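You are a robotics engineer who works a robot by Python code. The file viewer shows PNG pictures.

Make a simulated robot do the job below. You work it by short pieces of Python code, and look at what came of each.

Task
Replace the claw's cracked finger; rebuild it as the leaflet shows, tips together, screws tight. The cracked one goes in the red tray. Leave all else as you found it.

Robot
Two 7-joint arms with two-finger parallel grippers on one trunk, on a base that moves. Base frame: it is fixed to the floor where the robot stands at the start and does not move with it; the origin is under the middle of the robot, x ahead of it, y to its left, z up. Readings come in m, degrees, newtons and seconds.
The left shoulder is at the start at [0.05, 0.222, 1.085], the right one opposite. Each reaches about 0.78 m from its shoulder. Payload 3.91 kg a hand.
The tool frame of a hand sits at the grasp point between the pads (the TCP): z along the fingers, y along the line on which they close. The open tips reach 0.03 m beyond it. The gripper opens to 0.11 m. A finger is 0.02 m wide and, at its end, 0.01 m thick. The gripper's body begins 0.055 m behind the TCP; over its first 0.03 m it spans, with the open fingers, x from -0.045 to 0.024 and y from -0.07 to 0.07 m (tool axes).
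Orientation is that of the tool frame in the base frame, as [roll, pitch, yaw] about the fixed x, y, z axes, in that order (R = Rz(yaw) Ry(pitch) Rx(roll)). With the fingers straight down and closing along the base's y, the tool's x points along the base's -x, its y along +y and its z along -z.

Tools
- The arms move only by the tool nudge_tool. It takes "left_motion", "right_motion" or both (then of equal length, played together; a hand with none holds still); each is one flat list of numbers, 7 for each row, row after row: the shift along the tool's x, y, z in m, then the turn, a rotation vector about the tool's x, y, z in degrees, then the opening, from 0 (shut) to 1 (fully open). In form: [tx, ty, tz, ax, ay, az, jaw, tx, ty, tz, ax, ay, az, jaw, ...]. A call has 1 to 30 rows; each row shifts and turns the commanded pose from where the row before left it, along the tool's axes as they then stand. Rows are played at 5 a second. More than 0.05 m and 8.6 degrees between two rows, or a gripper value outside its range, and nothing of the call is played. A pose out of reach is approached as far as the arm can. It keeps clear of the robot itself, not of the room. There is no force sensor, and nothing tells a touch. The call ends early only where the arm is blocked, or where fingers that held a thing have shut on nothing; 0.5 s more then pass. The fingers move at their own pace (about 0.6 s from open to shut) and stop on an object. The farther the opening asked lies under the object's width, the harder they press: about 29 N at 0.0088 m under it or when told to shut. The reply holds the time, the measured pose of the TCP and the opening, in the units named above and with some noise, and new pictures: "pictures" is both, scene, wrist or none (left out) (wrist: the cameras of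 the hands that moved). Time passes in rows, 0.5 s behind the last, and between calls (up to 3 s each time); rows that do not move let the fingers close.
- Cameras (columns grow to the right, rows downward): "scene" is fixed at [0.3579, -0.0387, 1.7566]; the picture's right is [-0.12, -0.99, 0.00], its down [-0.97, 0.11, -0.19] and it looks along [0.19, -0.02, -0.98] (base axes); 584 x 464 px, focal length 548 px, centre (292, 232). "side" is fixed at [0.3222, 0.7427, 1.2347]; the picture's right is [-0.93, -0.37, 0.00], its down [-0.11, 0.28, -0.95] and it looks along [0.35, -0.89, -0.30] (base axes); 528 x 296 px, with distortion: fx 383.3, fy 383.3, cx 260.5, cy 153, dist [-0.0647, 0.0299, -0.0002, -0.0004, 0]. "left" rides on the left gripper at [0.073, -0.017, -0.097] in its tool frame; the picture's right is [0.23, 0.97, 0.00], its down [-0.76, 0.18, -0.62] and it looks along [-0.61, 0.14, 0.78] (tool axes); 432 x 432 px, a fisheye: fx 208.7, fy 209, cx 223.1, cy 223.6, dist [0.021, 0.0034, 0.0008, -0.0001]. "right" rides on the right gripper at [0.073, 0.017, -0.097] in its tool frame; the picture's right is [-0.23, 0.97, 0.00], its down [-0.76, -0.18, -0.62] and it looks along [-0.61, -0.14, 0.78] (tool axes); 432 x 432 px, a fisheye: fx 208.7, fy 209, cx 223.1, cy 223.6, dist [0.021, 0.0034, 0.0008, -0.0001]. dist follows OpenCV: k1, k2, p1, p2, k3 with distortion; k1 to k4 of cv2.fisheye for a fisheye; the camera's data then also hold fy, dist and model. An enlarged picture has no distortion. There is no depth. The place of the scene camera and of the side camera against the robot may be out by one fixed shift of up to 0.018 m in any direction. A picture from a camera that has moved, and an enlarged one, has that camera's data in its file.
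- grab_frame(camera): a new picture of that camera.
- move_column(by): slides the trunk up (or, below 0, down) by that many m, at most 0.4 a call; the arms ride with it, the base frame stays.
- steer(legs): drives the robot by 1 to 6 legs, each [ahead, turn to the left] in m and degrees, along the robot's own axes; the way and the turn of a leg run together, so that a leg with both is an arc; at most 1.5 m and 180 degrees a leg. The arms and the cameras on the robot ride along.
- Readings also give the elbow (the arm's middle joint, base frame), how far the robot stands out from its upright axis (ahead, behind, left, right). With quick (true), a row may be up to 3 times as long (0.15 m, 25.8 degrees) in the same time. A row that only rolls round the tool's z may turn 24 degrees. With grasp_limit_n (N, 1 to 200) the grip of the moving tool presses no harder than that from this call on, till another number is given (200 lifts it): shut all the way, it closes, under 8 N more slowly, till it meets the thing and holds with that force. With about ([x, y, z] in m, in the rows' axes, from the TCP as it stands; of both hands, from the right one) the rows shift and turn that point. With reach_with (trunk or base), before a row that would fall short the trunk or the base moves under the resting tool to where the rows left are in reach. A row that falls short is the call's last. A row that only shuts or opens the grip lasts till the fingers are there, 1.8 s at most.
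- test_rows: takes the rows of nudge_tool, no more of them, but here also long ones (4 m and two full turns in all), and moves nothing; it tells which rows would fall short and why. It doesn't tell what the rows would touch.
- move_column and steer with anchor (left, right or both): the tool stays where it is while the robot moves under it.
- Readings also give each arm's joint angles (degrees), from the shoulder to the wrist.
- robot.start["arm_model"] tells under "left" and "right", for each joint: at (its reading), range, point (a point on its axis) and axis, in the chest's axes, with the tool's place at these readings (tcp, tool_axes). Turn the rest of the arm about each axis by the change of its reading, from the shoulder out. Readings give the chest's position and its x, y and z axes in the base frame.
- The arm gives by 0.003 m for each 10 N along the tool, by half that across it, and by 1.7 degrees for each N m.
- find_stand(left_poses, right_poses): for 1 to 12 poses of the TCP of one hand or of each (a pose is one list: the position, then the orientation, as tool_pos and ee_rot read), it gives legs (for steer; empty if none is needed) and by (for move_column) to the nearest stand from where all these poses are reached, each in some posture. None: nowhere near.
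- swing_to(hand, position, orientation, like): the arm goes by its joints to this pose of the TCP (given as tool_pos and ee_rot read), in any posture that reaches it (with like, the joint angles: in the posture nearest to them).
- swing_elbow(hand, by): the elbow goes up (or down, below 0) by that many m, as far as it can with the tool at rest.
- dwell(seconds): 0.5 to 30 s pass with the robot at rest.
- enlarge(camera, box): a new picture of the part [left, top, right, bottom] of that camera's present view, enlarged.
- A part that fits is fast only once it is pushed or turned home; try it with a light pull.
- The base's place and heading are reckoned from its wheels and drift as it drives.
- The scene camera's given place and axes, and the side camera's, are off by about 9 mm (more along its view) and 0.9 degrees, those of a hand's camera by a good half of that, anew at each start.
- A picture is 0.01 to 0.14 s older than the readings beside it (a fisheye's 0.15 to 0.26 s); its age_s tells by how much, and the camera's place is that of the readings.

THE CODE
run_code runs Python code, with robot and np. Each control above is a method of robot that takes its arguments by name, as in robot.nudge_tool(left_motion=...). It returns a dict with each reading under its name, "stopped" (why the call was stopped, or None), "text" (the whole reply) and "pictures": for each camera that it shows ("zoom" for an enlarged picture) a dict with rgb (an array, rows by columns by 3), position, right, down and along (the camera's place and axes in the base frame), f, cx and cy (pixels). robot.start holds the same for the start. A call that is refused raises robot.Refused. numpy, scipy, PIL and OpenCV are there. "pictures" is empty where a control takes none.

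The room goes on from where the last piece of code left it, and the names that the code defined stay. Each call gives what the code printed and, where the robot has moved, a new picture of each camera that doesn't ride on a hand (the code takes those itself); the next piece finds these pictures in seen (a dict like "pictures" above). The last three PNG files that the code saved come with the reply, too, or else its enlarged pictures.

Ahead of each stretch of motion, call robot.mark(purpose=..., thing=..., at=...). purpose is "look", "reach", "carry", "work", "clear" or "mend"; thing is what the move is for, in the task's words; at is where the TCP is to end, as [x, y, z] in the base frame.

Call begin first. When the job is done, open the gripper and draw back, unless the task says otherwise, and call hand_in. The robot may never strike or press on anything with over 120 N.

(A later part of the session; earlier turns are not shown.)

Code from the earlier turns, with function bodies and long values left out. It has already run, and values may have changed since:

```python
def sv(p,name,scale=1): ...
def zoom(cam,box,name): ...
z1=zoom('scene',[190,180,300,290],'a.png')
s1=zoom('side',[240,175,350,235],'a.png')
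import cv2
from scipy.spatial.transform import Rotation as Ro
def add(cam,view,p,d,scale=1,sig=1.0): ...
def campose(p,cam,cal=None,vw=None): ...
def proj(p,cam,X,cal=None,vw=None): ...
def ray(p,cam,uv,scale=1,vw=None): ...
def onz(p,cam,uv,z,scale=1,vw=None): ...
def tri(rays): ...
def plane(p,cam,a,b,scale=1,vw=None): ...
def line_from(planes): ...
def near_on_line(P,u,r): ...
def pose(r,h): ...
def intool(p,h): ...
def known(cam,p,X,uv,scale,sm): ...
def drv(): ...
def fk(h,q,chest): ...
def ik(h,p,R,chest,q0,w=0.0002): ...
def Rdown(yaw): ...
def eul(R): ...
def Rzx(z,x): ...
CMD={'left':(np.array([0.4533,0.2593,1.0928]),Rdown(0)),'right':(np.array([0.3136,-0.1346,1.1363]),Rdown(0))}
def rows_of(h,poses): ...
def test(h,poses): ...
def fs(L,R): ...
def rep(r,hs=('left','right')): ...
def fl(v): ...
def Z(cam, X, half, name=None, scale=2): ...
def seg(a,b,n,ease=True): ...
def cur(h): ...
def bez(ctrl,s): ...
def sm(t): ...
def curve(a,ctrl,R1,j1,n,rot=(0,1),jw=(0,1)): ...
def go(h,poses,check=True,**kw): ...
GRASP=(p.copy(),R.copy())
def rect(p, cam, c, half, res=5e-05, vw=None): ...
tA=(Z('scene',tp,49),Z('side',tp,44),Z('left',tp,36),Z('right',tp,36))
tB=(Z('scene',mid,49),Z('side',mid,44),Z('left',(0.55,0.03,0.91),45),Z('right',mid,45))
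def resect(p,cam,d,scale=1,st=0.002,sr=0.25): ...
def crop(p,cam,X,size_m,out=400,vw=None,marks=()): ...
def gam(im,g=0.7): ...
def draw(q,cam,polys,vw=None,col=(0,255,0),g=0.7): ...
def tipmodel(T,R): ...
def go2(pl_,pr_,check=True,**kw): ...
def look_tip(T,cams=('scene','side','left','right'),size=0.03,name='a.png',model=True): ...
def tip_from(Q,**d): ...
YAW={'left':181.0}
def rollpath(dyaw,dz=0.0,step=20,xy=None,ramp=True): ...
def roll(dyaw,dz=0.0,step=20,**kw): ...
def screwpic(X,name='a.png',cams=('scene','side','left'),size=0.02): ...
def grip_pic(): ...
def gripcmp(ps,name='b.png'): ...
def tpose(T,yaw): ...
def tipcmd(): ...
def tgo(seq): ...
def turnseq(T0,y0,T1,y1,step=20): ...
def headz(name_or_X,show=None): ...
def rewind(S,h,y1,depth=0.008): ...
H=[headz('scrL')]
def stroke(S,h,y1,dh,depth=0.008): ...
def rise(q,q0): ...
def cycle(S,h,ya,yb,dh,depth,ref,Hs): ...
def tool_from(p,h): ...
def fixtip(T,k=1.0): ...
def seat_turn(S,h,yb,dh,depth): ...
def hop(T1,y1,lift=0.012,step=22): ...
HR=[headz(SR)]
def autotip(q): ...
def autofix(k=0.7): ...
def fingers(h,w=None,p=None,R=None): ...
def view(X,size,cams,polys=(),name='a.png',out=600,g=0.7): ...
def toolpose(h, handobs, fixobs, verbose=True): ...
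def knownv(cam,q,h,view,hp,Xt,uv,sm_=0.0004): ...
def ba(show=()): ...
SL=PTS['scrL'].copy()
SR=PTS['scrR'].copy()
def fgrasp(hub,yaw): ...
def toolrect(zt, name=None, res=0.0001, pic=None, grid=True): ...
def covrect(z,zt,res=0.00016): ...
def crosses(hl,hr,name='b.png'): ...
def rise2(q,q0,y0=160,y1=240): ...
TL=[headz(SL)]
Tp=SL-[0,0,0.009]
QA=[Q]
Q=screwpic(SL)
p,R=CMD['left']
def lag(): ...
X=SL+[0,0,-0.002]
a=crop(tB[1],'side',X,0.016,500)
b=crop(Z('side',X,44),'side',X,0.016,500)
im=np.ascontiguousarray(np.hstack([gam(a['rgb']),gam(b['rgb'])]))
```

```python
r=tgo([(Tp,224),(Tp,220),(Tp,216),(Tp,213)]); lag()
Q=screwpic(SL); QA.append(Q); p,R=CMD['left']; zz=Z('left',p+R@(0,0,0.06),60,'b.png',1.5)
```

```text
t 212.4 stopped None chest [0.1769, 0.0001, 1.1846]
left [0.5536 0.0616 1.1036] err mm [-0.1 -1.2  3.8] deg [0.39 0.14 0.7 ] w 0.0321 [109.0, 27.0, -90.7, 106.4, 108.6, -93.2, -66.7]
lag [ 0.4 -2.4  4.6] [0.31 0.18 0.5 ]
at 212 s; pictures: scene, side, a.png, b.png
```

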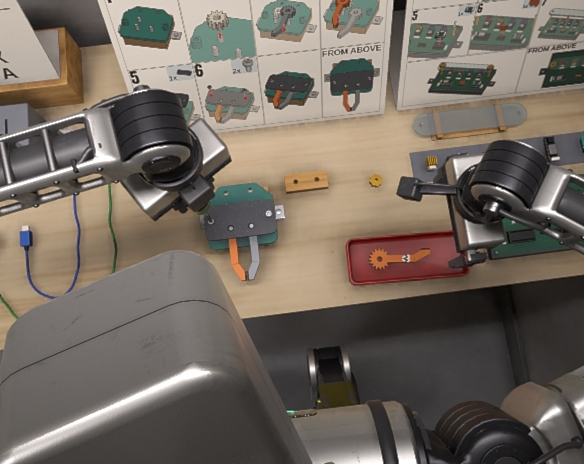

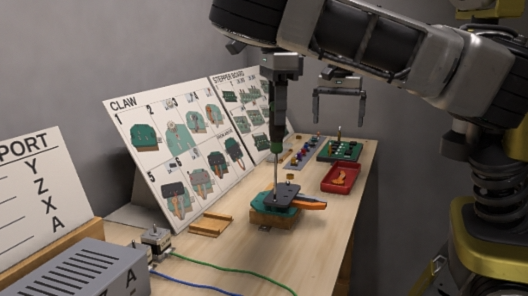

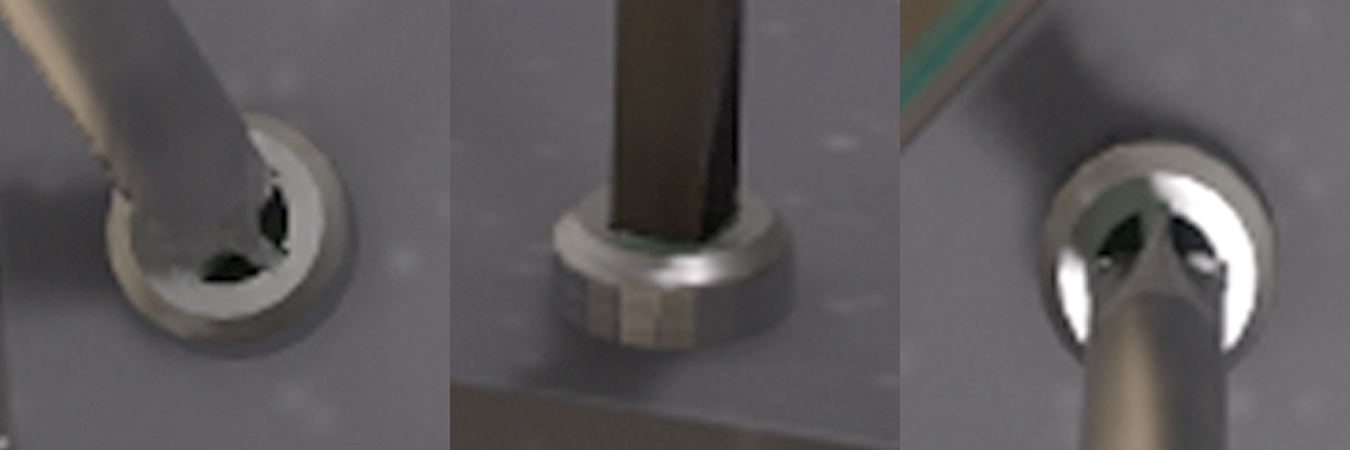

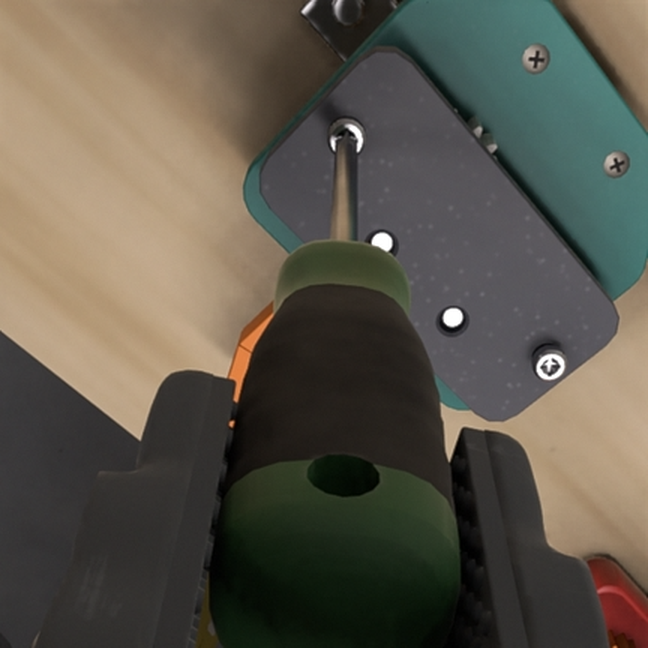

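```python
def prof(p,X,h):
    q=crop(p,'side',X+[0,0,h-0.002],0.016,400); g=q['rgb'].astype(np.float32).mean(2); return g
def dz(a,b):
    # shift of b against a in mm (up positive), from the head's front rim
    ga=cv2.Sobel(cv2.GaussianBlur(np.log(a+5),(0,0),3),cv2.CV_32F,0,1); gb=cv2.Sobel(cv2.GaussianBlur(np.log(b+5),(0,0),3),cv2.CV_32F,0,1)
    m=cv2.matchTemplate(gb[160:260,90:310],ga[180:240,100:300],cv2.TM_CCOEFF_NORMED); _,v,_,(x,y)=cv2.minMaxLoc(m)
    if 0<y<m.shape[0]-1: y=y+0.5*(m[y-1,x]-m[y+1,x])/(m[y-1,x]-2*m[y,x]+m[y+1,x])
    return round(float((20-y)*0.04/0.912),3),round(v,2)
a=prof(tB[1],SL,0)
now=Z('side',SL,44)
for nm,p_,hh in [('s1',s1,0),('H0',H[0],0.000458),('H1',H[1],0.001208),('H2',H[2],0.001958),('TL3',TL[3],0.0015),('TL4',TL[4],0.00075),('TL5(330)',TL[5],0)]+[('QA%d'%i,q['side'],0) for i,q in enumerate(QA)]+[('now',now,0)]:
    print(nm,dz(a,prof(p_,SL,hh)))
sv(np.hstack([gam(a),gam(prof(now,SL,0))]),'a.png')
```

```text
s1 (-0.072, 0.93)
H0 (0.036, 0.87)
H1 (0.037, 0.85)
H2 (0.073, 0.84)
TL3 (0.25, 0.82)
TL4 (0.182, 0.82)
TL5(330) (0.201, 0.86)
QA0 (0.064, 0.87)
QA1 (0.034, 0.86)
QA2 (0.012, 0.87)
QA3 (0.032, 0.87)
now (0.012, 0.93)
at 212 s; pictures: a.png
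```

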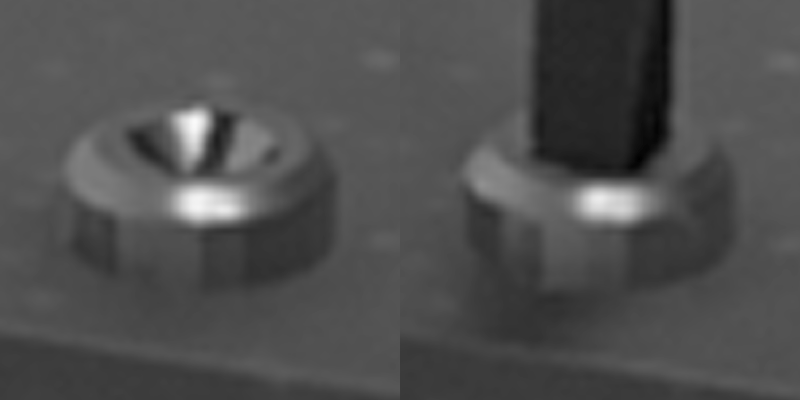

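```python
r=tgo([(Tp,209),(Tp,205),(Tp,201),(Tp,198)]); lag()
Q=screwpic(SL); QA.append(Q); p,R=CMD['left']; zz=Z('left',p+R@(0,0,0.06),60,'b.png',1.5)
sv(np.hstack([gam(rect(q['scene'],'scene',SL,0.006,0.00004)) for q in QA]),'c.png')
```

```text
t 213.6 stopped None chest [0.177, -0.0001, 1.1846]
left [0.5532 0.0617 1.1036] err mm [-0.2 -1.7  3.8] deg [ 0.44 -0.06  1.2 ] w 0.0321 [107.5, 27.0, -88.9, 106.6, 107.5, -94.6, -80.5]
lag [ 0.1 -3.2  4.7] [0.4  0.05 1.26]
at 214 s; pictures: scene, side, a.png, b.png, c.png
```

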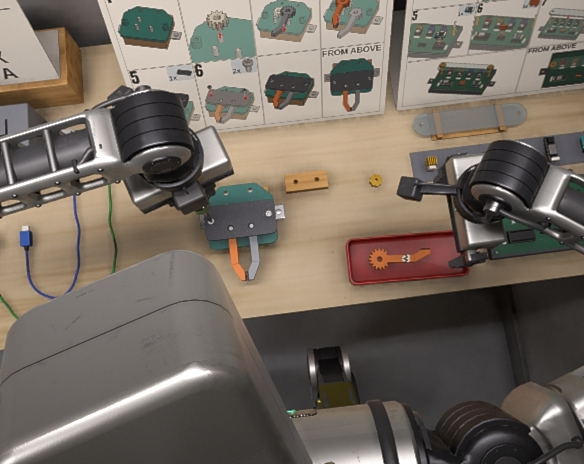

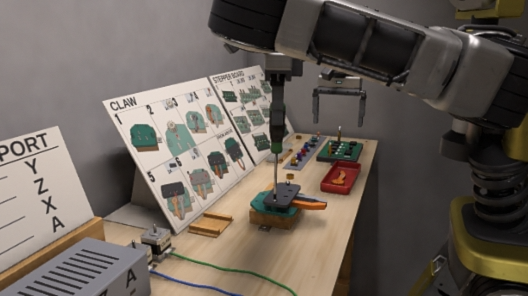

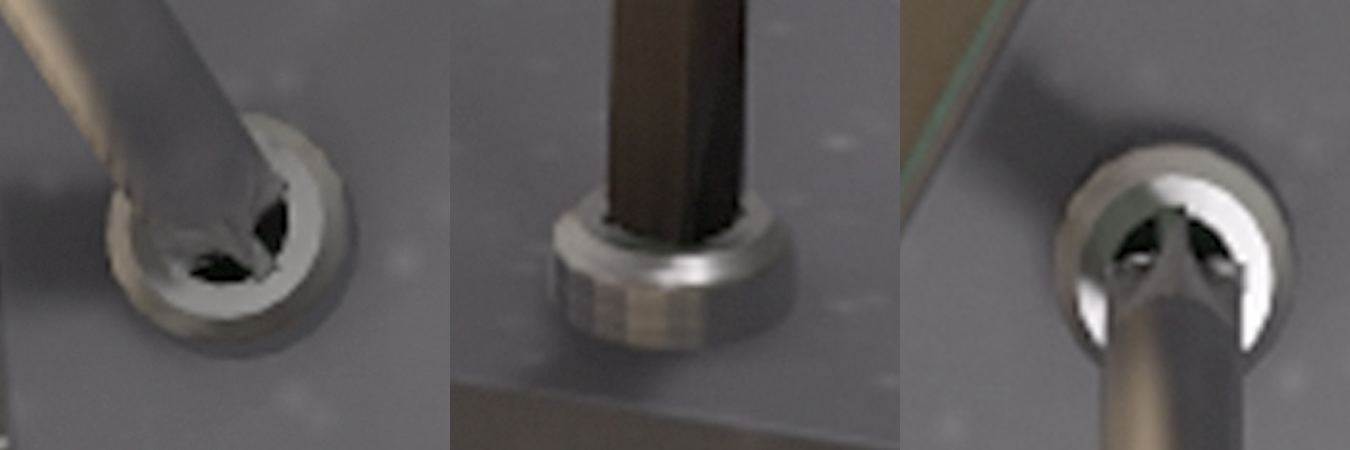

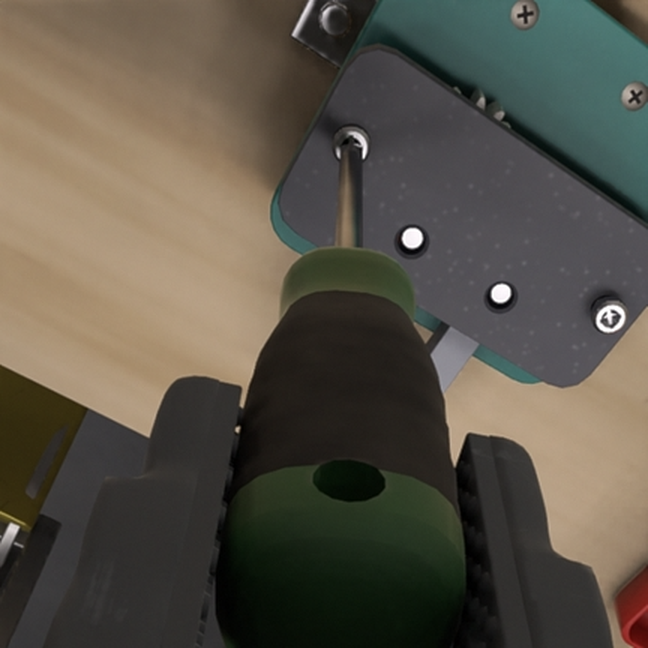

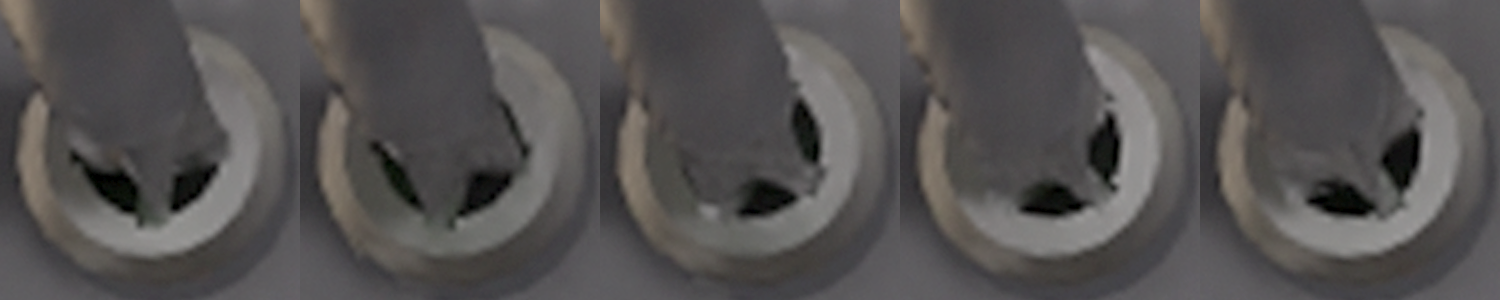

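```python
r=tgo([(SL-[0,0,0.004],198),(SL+[0,0,0.001],198),(SL+[0,0,0.004],198)]); lag()
Q=look_tip(tipcmd(),('scene','side','left')); crosses(0,0.004)
```

```text
t 214.6 stopped None chest [0.1786, -0.0003, 1.1843]
left [0.5547 0.063  1.1045] err mm [ 1.3 -0.4 -8.3] deg [-0.1  -0.03 -0.1 ] w 0.0321 [107.3, 27.8, -88.4, 107.3, 107.5, -94.5, -81.7]
lag [ 1.3 -0.5 -8.7] [-0.1   0.08 -0.11]
at 215 s; pictures: scene, side, a.png, b.png
```

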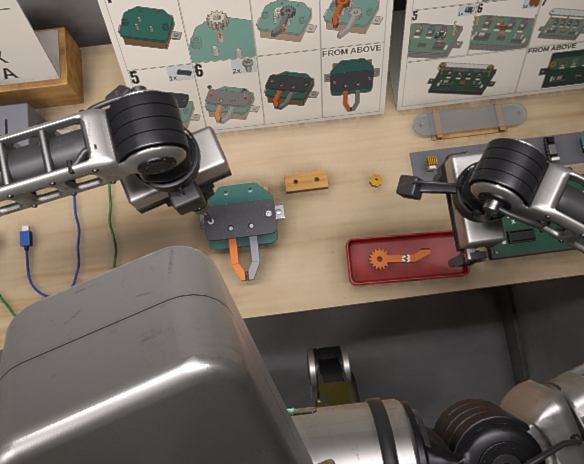

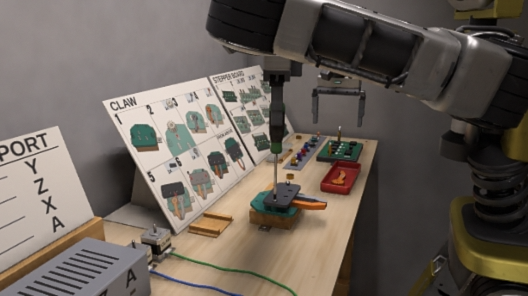

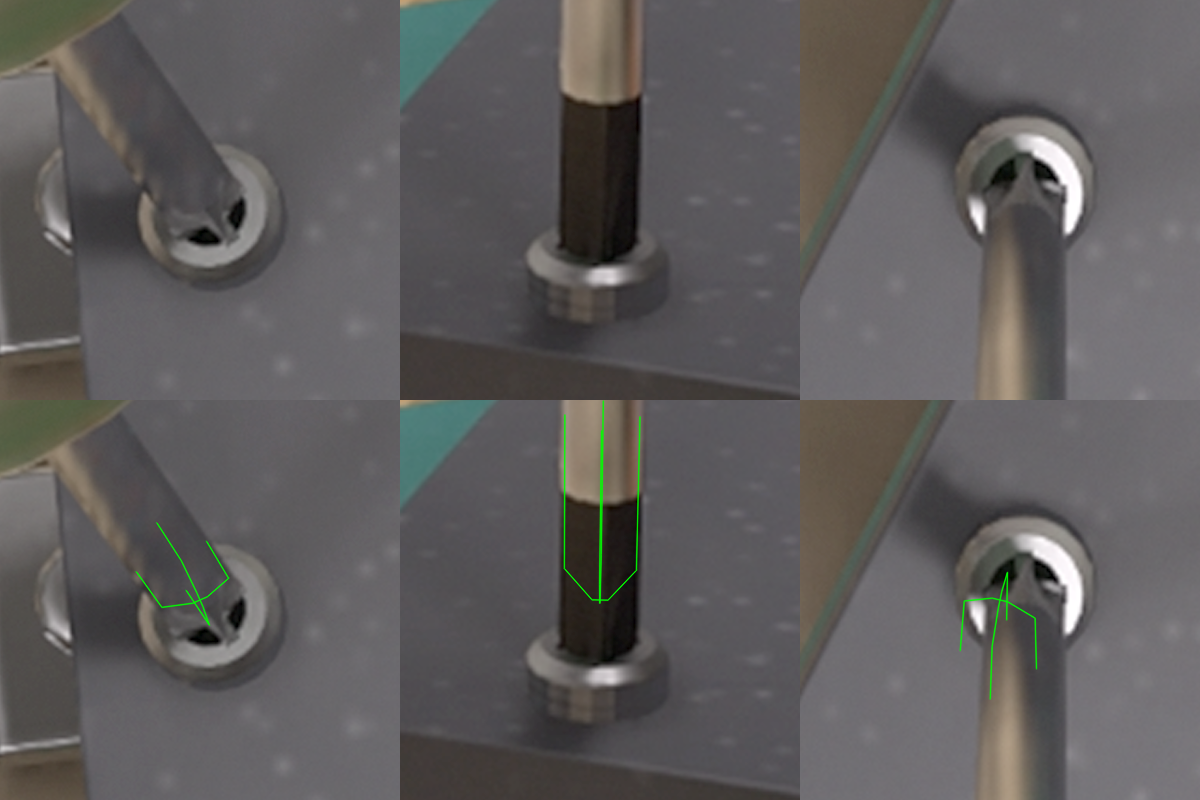

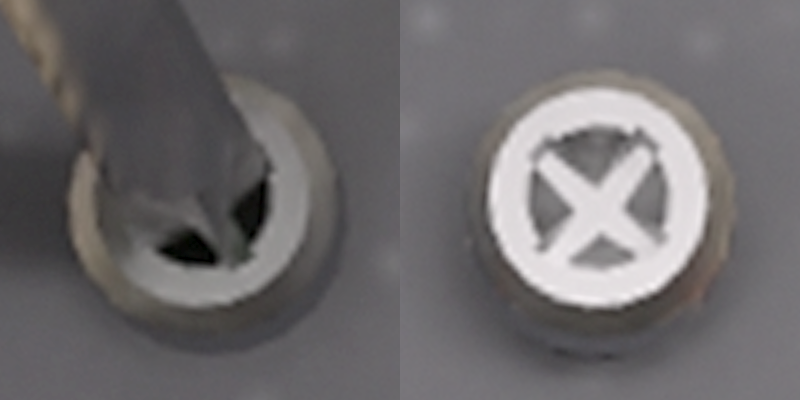

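```python
T0=tipcmd(); y=198
pre=[(T0+[0,0,0.006],y),(T0+[0,0,0.012],y)]
T0=pre[-1][0]; T1=SR+[0,0,0.016]; n=13
w=np.ones(n); w[0]=0.3; w[1]=w[-1]=0.6; s=np.cumsum(w)/w.sum()
sq=pre+[(bez([T0,T0+[0,0,0.012],T1+[0,0,0.012],T1],sm((i+1)/n)),y+(417-y)*s[i]) for i in range(n)]
robot.mark(purpose='reach',thing='right screw, with the screwdriver',at=fl(tpose(SR+[0,0,0.007],417)[0]))
r=tgo(sq)
Q=look_tip(SR+[0,0,0.01],('scene','side','left')); crosses(0,0.004); gripcmp([tA[2],grip_pic()],'c.png')
```

```text
refused: row 5 steps farther than a row can; nothing moved
t 218.2 stopped None chest [0.1775, -0.001, 1.1851]
left [ 0.5579 -0.0265  1.1239] err mm [-0.9 -1.3 -0.9] deg [-0.03 -0.22 -0.4 ] w 0.0321 [133.6, 5.4, -115.9, 92.9, 134.5, -72.9, 126.7]
at 218 s; pictures: scene, side, a.png, b.png, c.png
```

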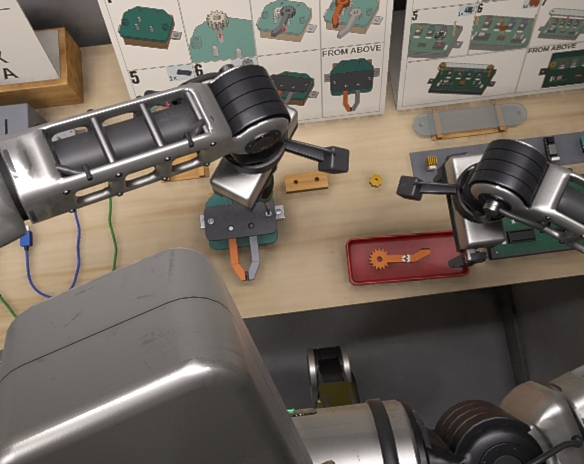

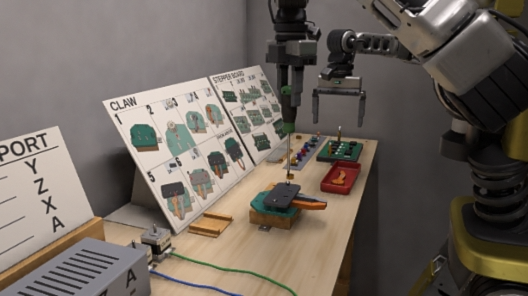

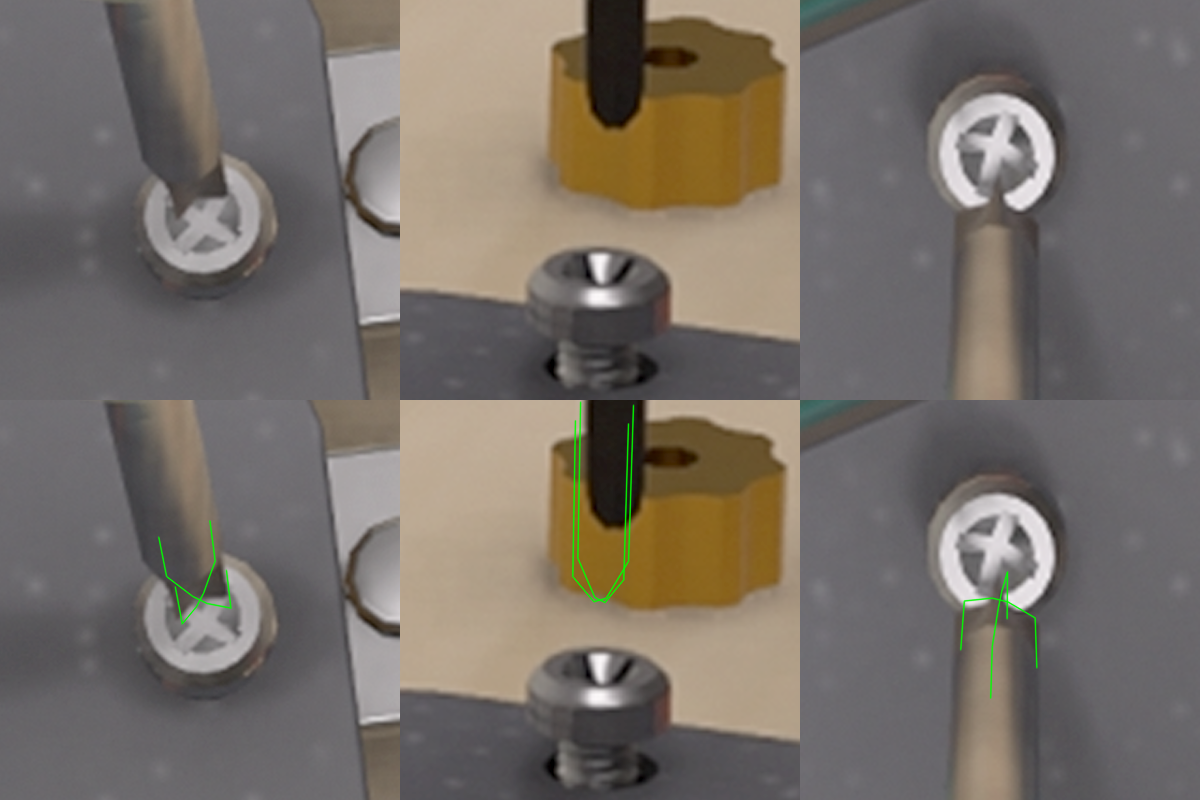

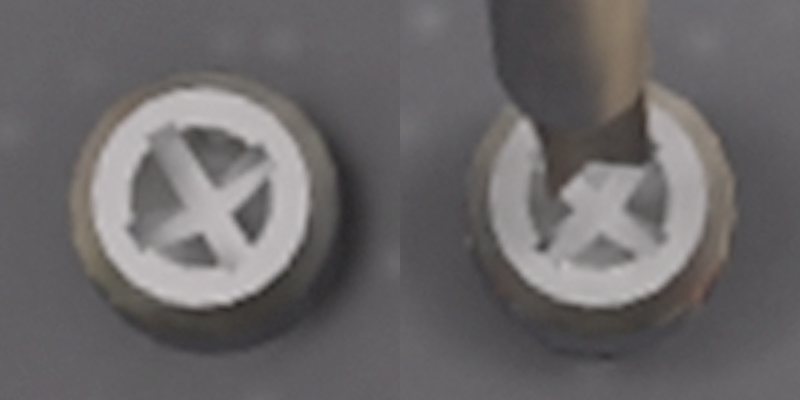

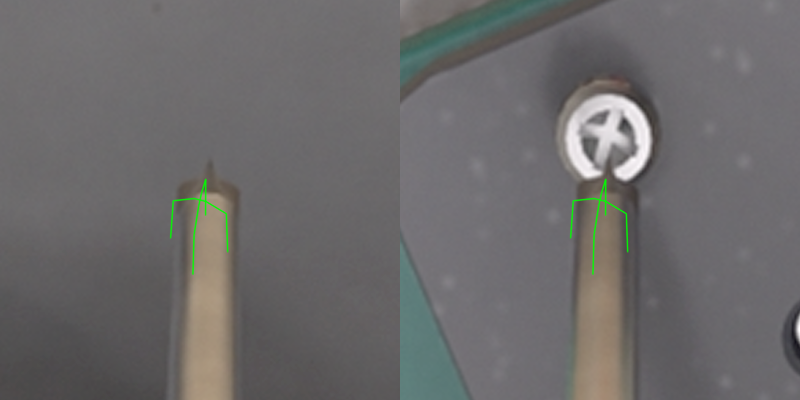

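```python
fixtip(tip_from(Q,scene=(-4,-10),side=(14,-72)),0.9)
robot.mark(purpose='work',thing='right screw',at=fl(tpose(SR-[0,0,0.003],180)[0]))
h=0.004; y=417
r=tgo([(SR+[0,0,h+0.008],y),(SR+[0,0,h+0.004],y),(SR+[0,0,h+0.001],y),(SR+[0,0,h-0.002],y),(SR+[0,0,h-0.005],y),(SR+[0,0,h-0.006],y-4)])
TR=[headz(SR)]; m=rise2(TR[0],HR[-2]); print(m)
assert abs(m[1])<0.9
r=tgo([(SR+[0,0,h-0.0075],409)]+turnseq(SR+[0,0,h-0.0075],409,SR+[0,0,h-0.0082],130,20))
TR.append(headz(SR)); print(rise2(TR[-1],TR[0]))
Q=screwpic(SR+[0,0,0.003],size=0.024); sv(np.hstack([gam(q['rgb']) for q in TR]),'b.png')
```

```text
tip [ 0.5571 -0.0264  0.9289] [0.17 0.17]
corr mm [-0.7  0.1 -0. ]
t 219.6 stopped None chest [0.1775, -0.0015, 1.1846]
left [ 0.5601 -0.0265  1.1091] err mm [ 1.2 -1.2  2.3] deg [ 0.06 -0.42 -0.2 ] w 0.0321 [132.5, 4.8, -116.9, 93.7, 133.3, -70.9, 123.6]
(0.46, 0.0, 0.93)
t 223.2 stopped None chest [0.1762, -0.002, 1.1848]
left [ 0.556  -0.0283  1.1065] err mm [ 0.3 -2.9  1.9] deg [ 0.31 -0.52 -0.3 ] w 0.0321 [103.9, 10.1, -84.4, 94.3, 104.0, -97.1, -144.7]
(-0.86, 0.06, 0.92)
at 223 s; pictures: scene, side, a.png, b.png
```

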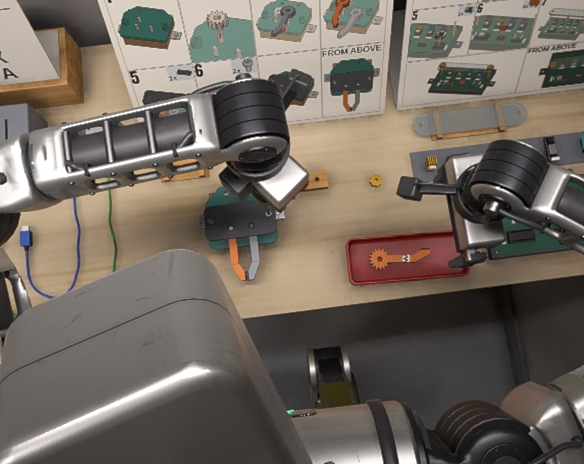

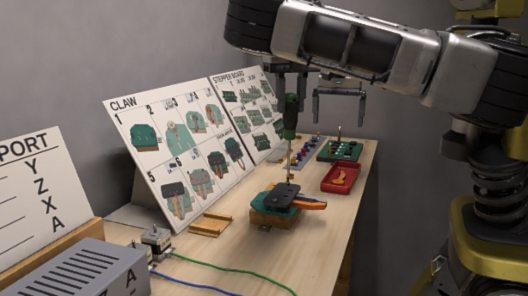

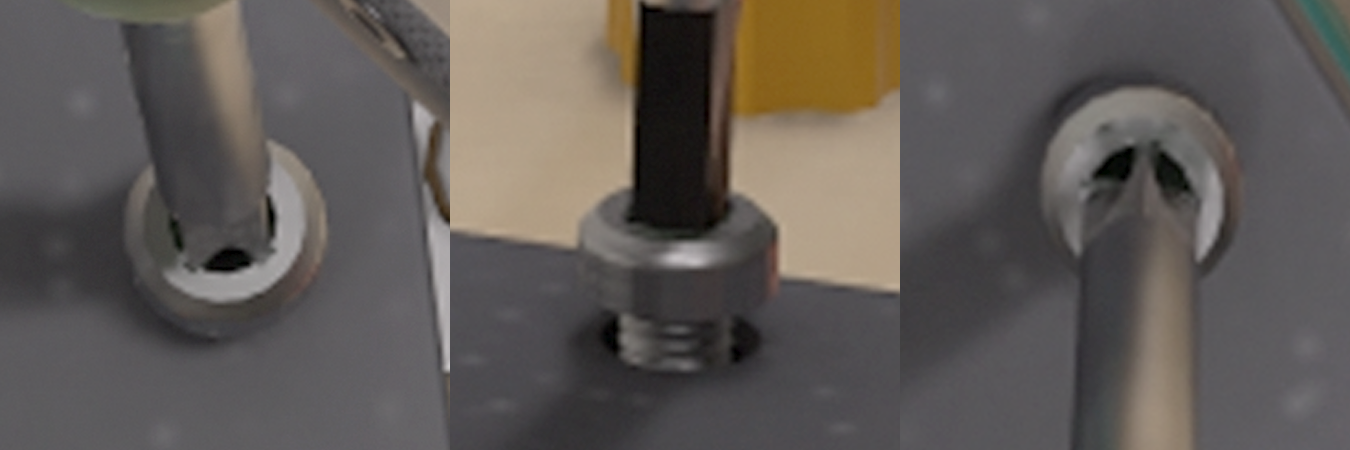

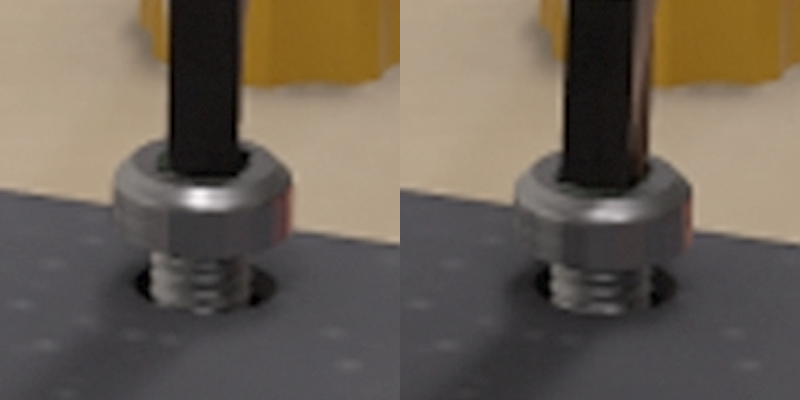

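```python
def autofix(k=0.7):
    T=tipcmd(); q=crop(Z('side',T,30),'side',T,0.03,400); a=autotip(q); print('auto',a); sv(gam(q['rgb']),'c.png')
    assert 42<a[2]<90 and abs(a[0])<28 and -55<a[1]<40
    fixtip(T+np.array(q['right'])*(a[0]-2)*0.000075+np.array([0,0,-a[1]*0.000075/0.92]),k)
hR=0.004-0.00082
for k in range(4):
    r=tgo(rewind(SR,hR+0.001,408,0.007)[:-2]); autofix(0.5)
    r=seat_turn(SR,hR,130,-0.00075,0.0075)
    TR.append(headz(SR)); y0=int(175+12*k); m=rise2(TR[-1],TR[-2],y0,y0+80); print('sink',m)
    hR+=m[0]/1000
    if not 0.5<-m[0]<1: break
sv(np.hstack([gam(q['rgb']) for q in TR[-4:]]),'b.png'); print(hR); Q=screwpic(SR)
print(dz(prof(HR[1],SR,0),prof(TR[-1],SR,0)),dz(prof(HR[2],SR,0.00068),prof(TR[-1],SR,0)))
```

```text
t 226.5 stopped None chest [0.179, -0.0008, 1.1858]
left [ 0.561  -0.0283  1.1112] err mm [ 1.9 -2.9 -3.8] deg [-0.07 -0.07 -0.6 ] w 0.0321 [132.2, 5.0, -116.5, 92.9, 133.5, -71.8, 117.8]
auto (np.float64(-7.5), 46, np.int64(62))
Traceback (most recent call last):
  File "code89", line 8, in <module>
    r=tgo(rewind(SR,hR+0.001,408,0.007)[:-2]); autofix(0.5)
                                               ~~~~~~~^^^^^
  File "code89", line 4, in autofix
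    assert 42<a[2]<90 and abs(a[0])<28 and -55<a[1]<40
           ^^^^^^^^^^^^^^^^^^^^^^^^^^^^^^^^^^^^^^^^^^^
AssertionError
at 227 s; pictures: scene, side, c.png
```

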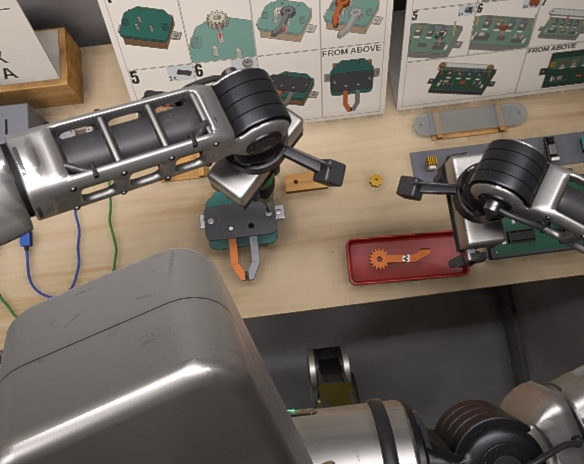

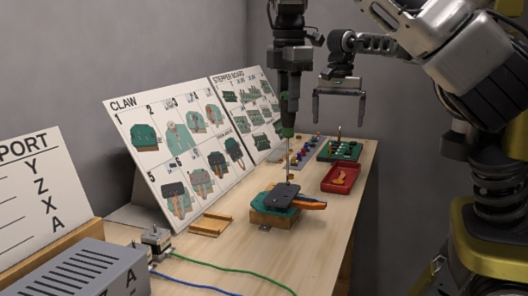

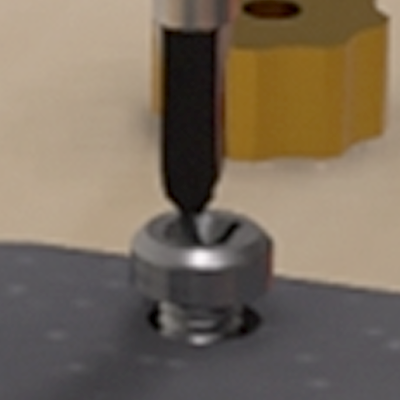

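```python
def autofix(k=0.7):
    T=tipcmd(); q=crop(Z('side',T+[0,0,0.004],30),'side',T,0.0375,500); sv(gam(q['rgb']),'c.png')
    g=q['rgb'].astype(float).mean(2); pr=g[170:190,150:350].mean(0); xs=np.where(pr<(pr.min()+np.median(pr))/2)[0]; cx=150+(xs[0]+xs[-1]+1)/2
    col=g[:,int(cx)-8:int(cx)+9].mean(1); y=170
    while y>0 and col[y]<col[170]+30: y-=1
    a=(cx-250,y+181-250,xs[-1]-xs[0]); print('auto',a)
    assert 42<a[2]<90 and abs(a[0])<28 and -55<a[1]<36
    fixtip(T+np.array(q['right'])*(a[0]-2)*0.000075+np.array([0,0,-a[1]*0.000075/0.92]),k)
for k in range(4):
    if k: r=tgo(rewind(SR,hR+0.001,408,0.007)[:-2])
    autofix(0.5)
    r=seat_turn(SR,hR,130,-0.00075,0.0075)
    TR.append(headz(SR)); y0=int(175+12*k); m=rise2(TR[-1],TR[-2],y0,y0+80); print('sink',m)
    hR+=m[0]/1000
    if not 0.5<-m[0]<1: break
sv(np.hstack([gam(q['rgb']) for q in TR[-4:]]),'b.png'); print(hR); Q=screwpic(SR)
print(dz(prof(HR[1],SR,0),prof(TR[-1],SR,0)),dz(prof(HR[2],SR,0.00068),prof(TR[-1],SR,0)))
```

```text
auto (np.float64(-7.0), 9, np.int64(61))
corr mm [ 0.3  0.1 -0.4]
t 230.5 stopped None chest [0.177, -0.0008, 1.1858]
left [ 0.5551 -0.0264  1.1078] err mm [-0.6 -1.   4.1] deg [-0.05 -0.56 -0.2 ] w 0.0321 [104.6, 10.6, -85.1, 94.8, 104.5, -96.1, -144.5]
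sink (-0.72, 0.0, 0.96)
t 233.8 stopped None chest [0.1779, 0.0003, 1.1856]
left [ 0.5601 -0.0264  1.1119] err mm [ 1.  -1.  -2.3] deg [ 0.07  0.07 -0.4 ] w 0.0321 [132.9, 4.6, -117.3, 93.0, 134.5, -71.3, 117.4]
auto (np.float64(5.5), 0, np.int64(62))
corr mm [-0.1 -0.   0. ]
t 237.7 stopped None chest [0.1765, -0.0004, 1.1846]
left [ 0.5564 -0.028   1.1068] err mm [ 0.7 -2.6  3.8] deg [ 0.18 -0.37 -0.1 ] w 0.0321 [104.8, 10.1, -85.6, 94.3, 104.8, -96.0, -144.9]
sink (-0.72, 0.06, 0.96)
t 241.2 stopped None chest [0.1785, -0.0009, 1.1853]
left [ 0.5597 -0.0283  1.1104] err mm [ 0.6 -2.9 -3.1] deg [ 0.   0.  -0.5] w 0.0321 [134.4, 3.7, -119.1, 93.0, 136.5, -69.9, 116.2]
auto (np.float64(8.0), 5, np.int64(61))
corr mm [-0.2 -0.1 -0.2]
t 245.3 stopped None chest [0.1761, -0.0022, 1.1841]
left [ 0.5581 -0.0287  1.105 ] err mm [ 2.4 -3.3  2.7] deg [ 0.44  0.1  -0.2 ] w 0.0321 [105.2, 9.9, -86.2, 93.6, 105.3, -95.8, -145.4]
sink (-0.72, 0.0, 0.96)
t 248.8 stopped None chest [0.1766, -0.0022, 1.184]
left [ 0.5604 -0.0267  1.1095] err mm [ 1.3 -1.3 -3.3] deg [-0.06 -0.22 -0.1 ] w 0.0321 [134.9, 3.7, -119.7, 93.6, 136.8, -69.0, 116.3]
auto (np.float64(-4.5), 18, np.int64(56))
corr mm [ 0.2  0.1 -0.7]
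t 252.7 stopped None chest [0.1761, -0.0021, 1.1842]
left [ 0.5551 -0.0271  1.1052] err mm [-0.6 -1.7  3.6] deg [ 0.15 -0.65 -0.2 ] w 0.0321 [105.8, 10.4, -86.8, 94.9, 105.4, -94.7, -144.8]
sink (-0.72, 0.0, 0.98)
0.00030000000000000057
(0.229, 0.94) (0.225, 0.95)
at 253 s; pictures: scene, side, c.png, b.png, a.png
```

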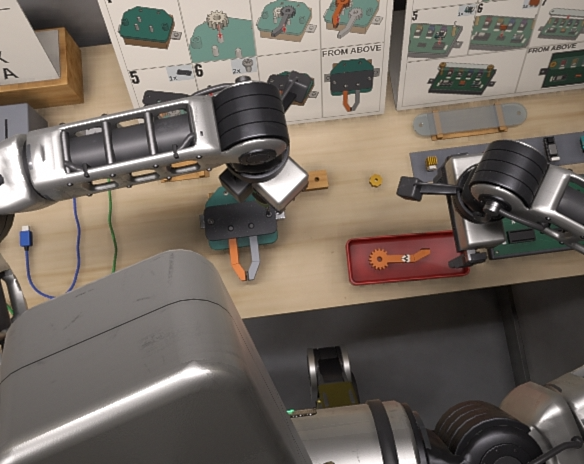

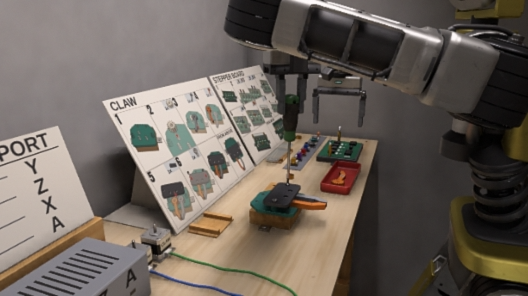

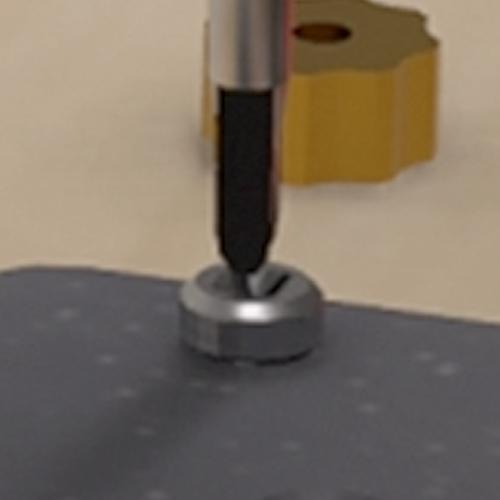

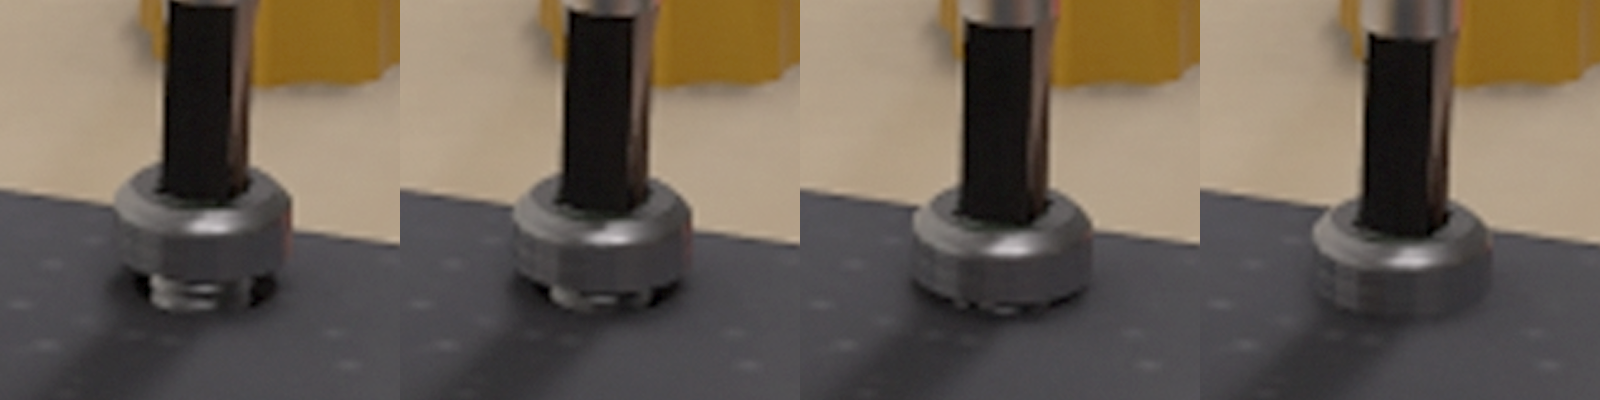

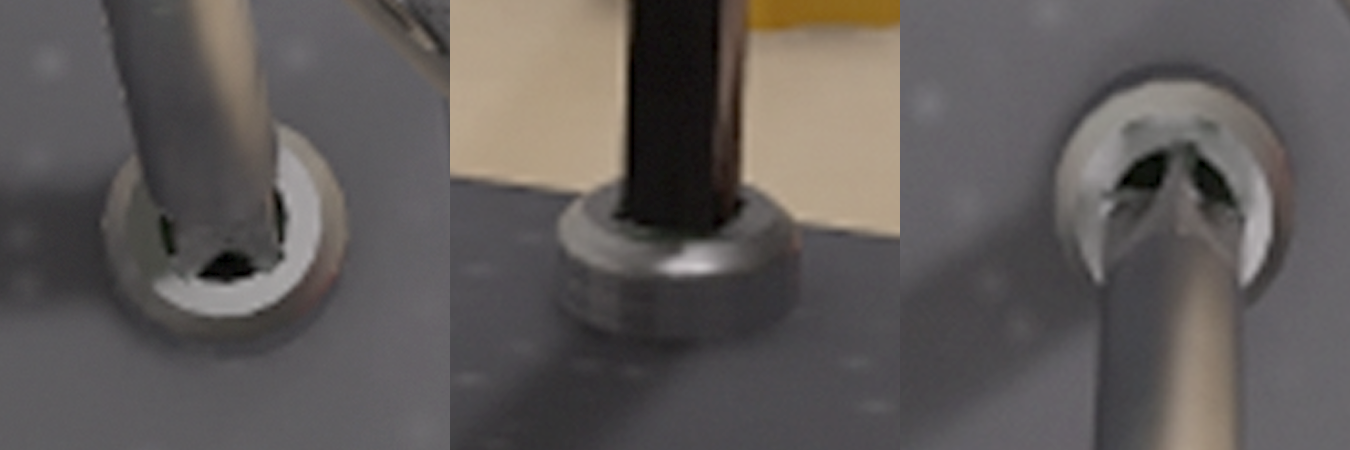

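```python
r=tgo(rewind(SR,0.0015,318,0.007)[:-2]); autofix(0.4)
Tp=SR-[0,0,0.010]; y=318
r=tgo([(SR,y),(SR-[0,0,0.004],y),(SR-[0,0,0.008],y),(Tp,y-6)]+turnseq(Tp,y-6,Tp,228,14)+[(Tp,a) for a in np.arange(220,179,-8)])
lag(); Q=screwpic(SR); QB=[Q]; print(dz(prof(HR[1],SR,0),prof(Q['side'],SR,0)))
```

```text
t 255.4 stopped None chest [0.1771, -0.0007, 1.1841]
left [ 0.56   -0.0317  1.1093] err mm [ 0.7 -2.6 -3. ] deg [ 0.28  0.01 -0.4 ] w 0.0321 [123.1, 7.5, -106.1, 92.5, 122.8, -79.3, 34.6]
auto (np.float64(-2.0), 4, np.int64(61))
corr mm [ 0.1  0.  -0.1]
t 259.1 stopped None chest [0.1766, -0.0025, 1.1861]
left [ 0.5573 -0.0281  1.105 ] err mm [ 2.6 -0.8  6.2] deg [0.2 0.  0.7] w 0.0321 [109.3, 10.3, -91.2, 94.3, 109.1, -91.0, -95.3]
lag [-0.5 -2.1  5.8] [0.13 0.13 0.85]
(-0.039, 0.92)
at 259 s; pictures: scene, side, c.png, a.png
```

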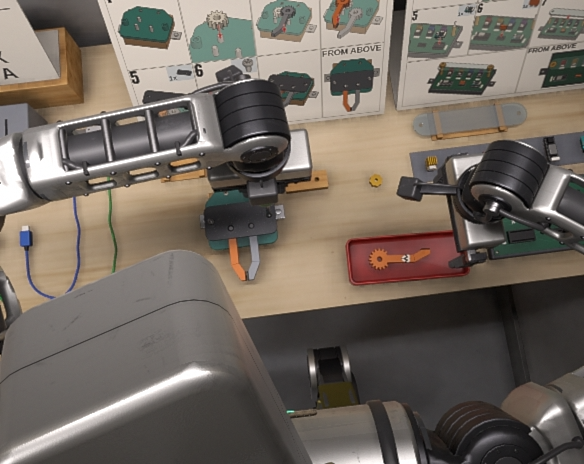

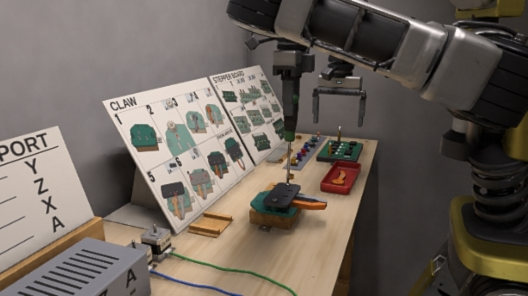

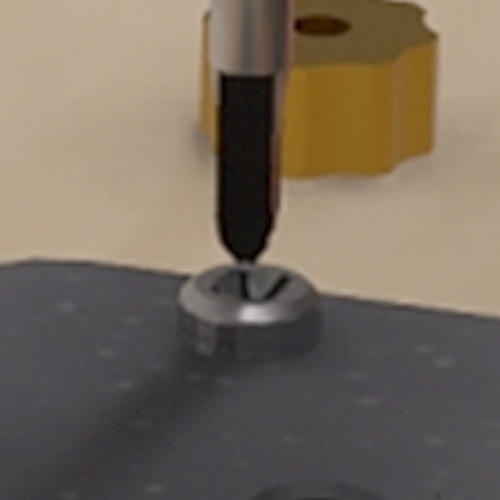

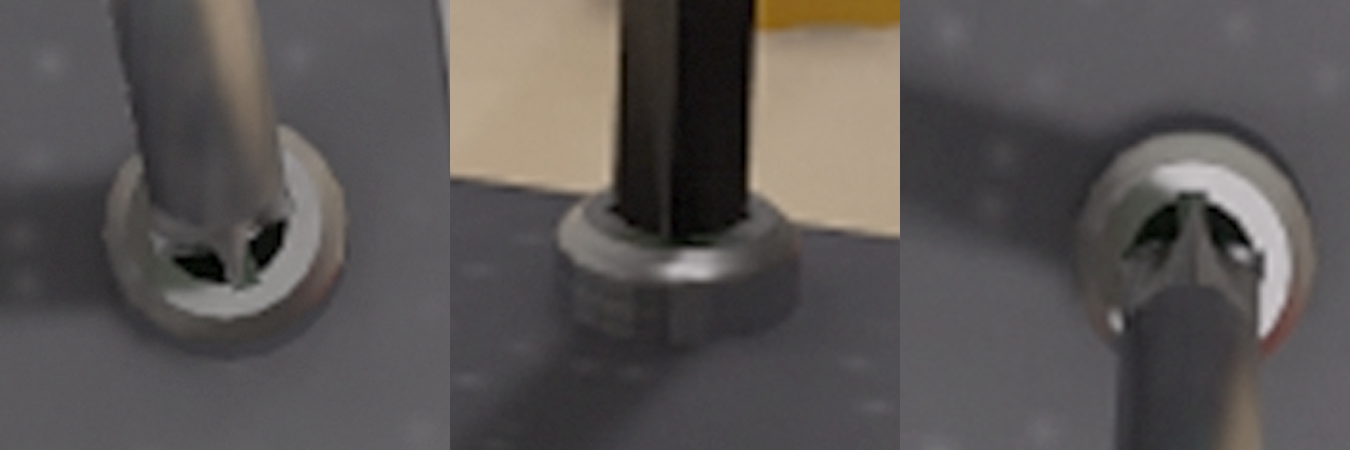

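```python
r=tgo([(Tp,176),(Tp,172),(Tp,168),(Tp,164)])
lag(); Q=screwpic(SR); QB.append(Q)
```

```text
t 260.3 stopped None chest [0.1765, -0.0023, 1.1861]
left [ 0.5543 -0.0272  1.1042] err mm [-0.5 -0.6  5.4] deg [ 0.04 -0.63  1.5 ] w 0.0321 [107.7, 10.4, -89.3, 94.9, 107.2, -92.4, -109.6]
lag [ 0.  -2.3  5.3] [ 0.18 -0.53  1.54]
at 260 s; pictures: scene, side, a.png
```

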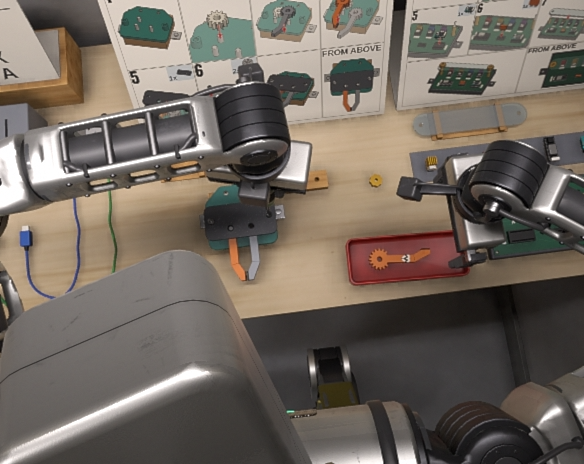

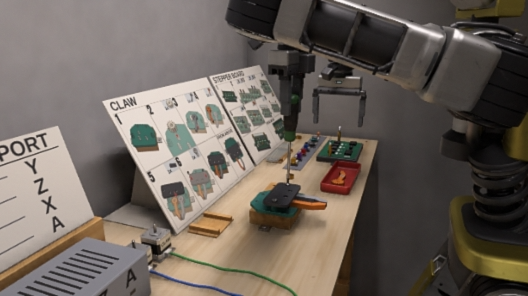

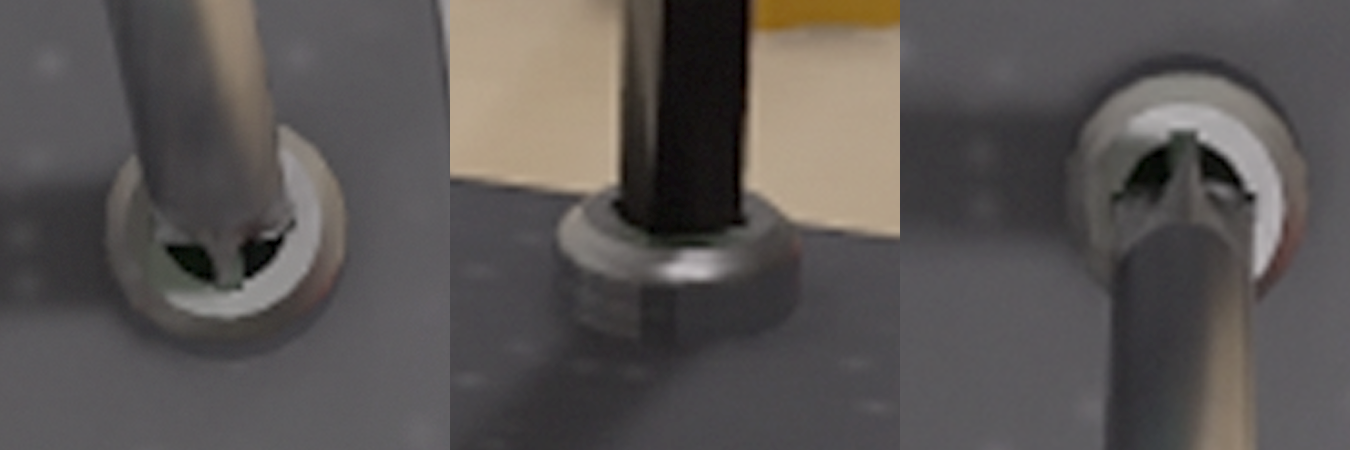

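```python
pe=np.array([0.555,0.13,1.15])
robot.mark(purpose='carry',thing='screwdriver',at=fl(GRASP[0]))
ps=[tpose(SR+[0,0,z_],166) for z_ in (-0.005,0.003,0.012,0.022)]
ps+=curve(ps[-1],[ps[-1][0]+[0,0,0.03],pe],Rdown(181),0.0,9)
r=go('left',ps); YAW['left']=181
fin_sc=Z('scene',(0.525,0.019,0.90),62); fin_sd=Z('side',(0.53,0.02,0.90),46,'b.png')
sv(np.hstack([rect(z_,'scene',np.array((0.525,0.019,0.905)),(0.07,0.062),0.00016) for z_ in (z1,fin_sc)]),'a.png'); crosses(0,0,'c.png')
print(dz(prof(tB[1],SL,0),prof(Z('side',SL,44),SL,0)),dz(prof(HR[0],SR,0),prof(headz(SR),SR,0)))
```

```text
t 263.2 stopped None chest [0.1776, -0.0011, 1.1848]
left [0.5569 0.1294 1.1474] err mm [ 1.9 -0.6 -2.6] deg [-0.2 -0.3 -0.5] w 0.0321 [113.4, 39.1, -88.1, 109.0, 112.7, -99.3, -107.4]
(0.004, 0.97) (-0.015, 0.99)
at 263 s; pictures: scene, side, b.png, a.png, c.png
```

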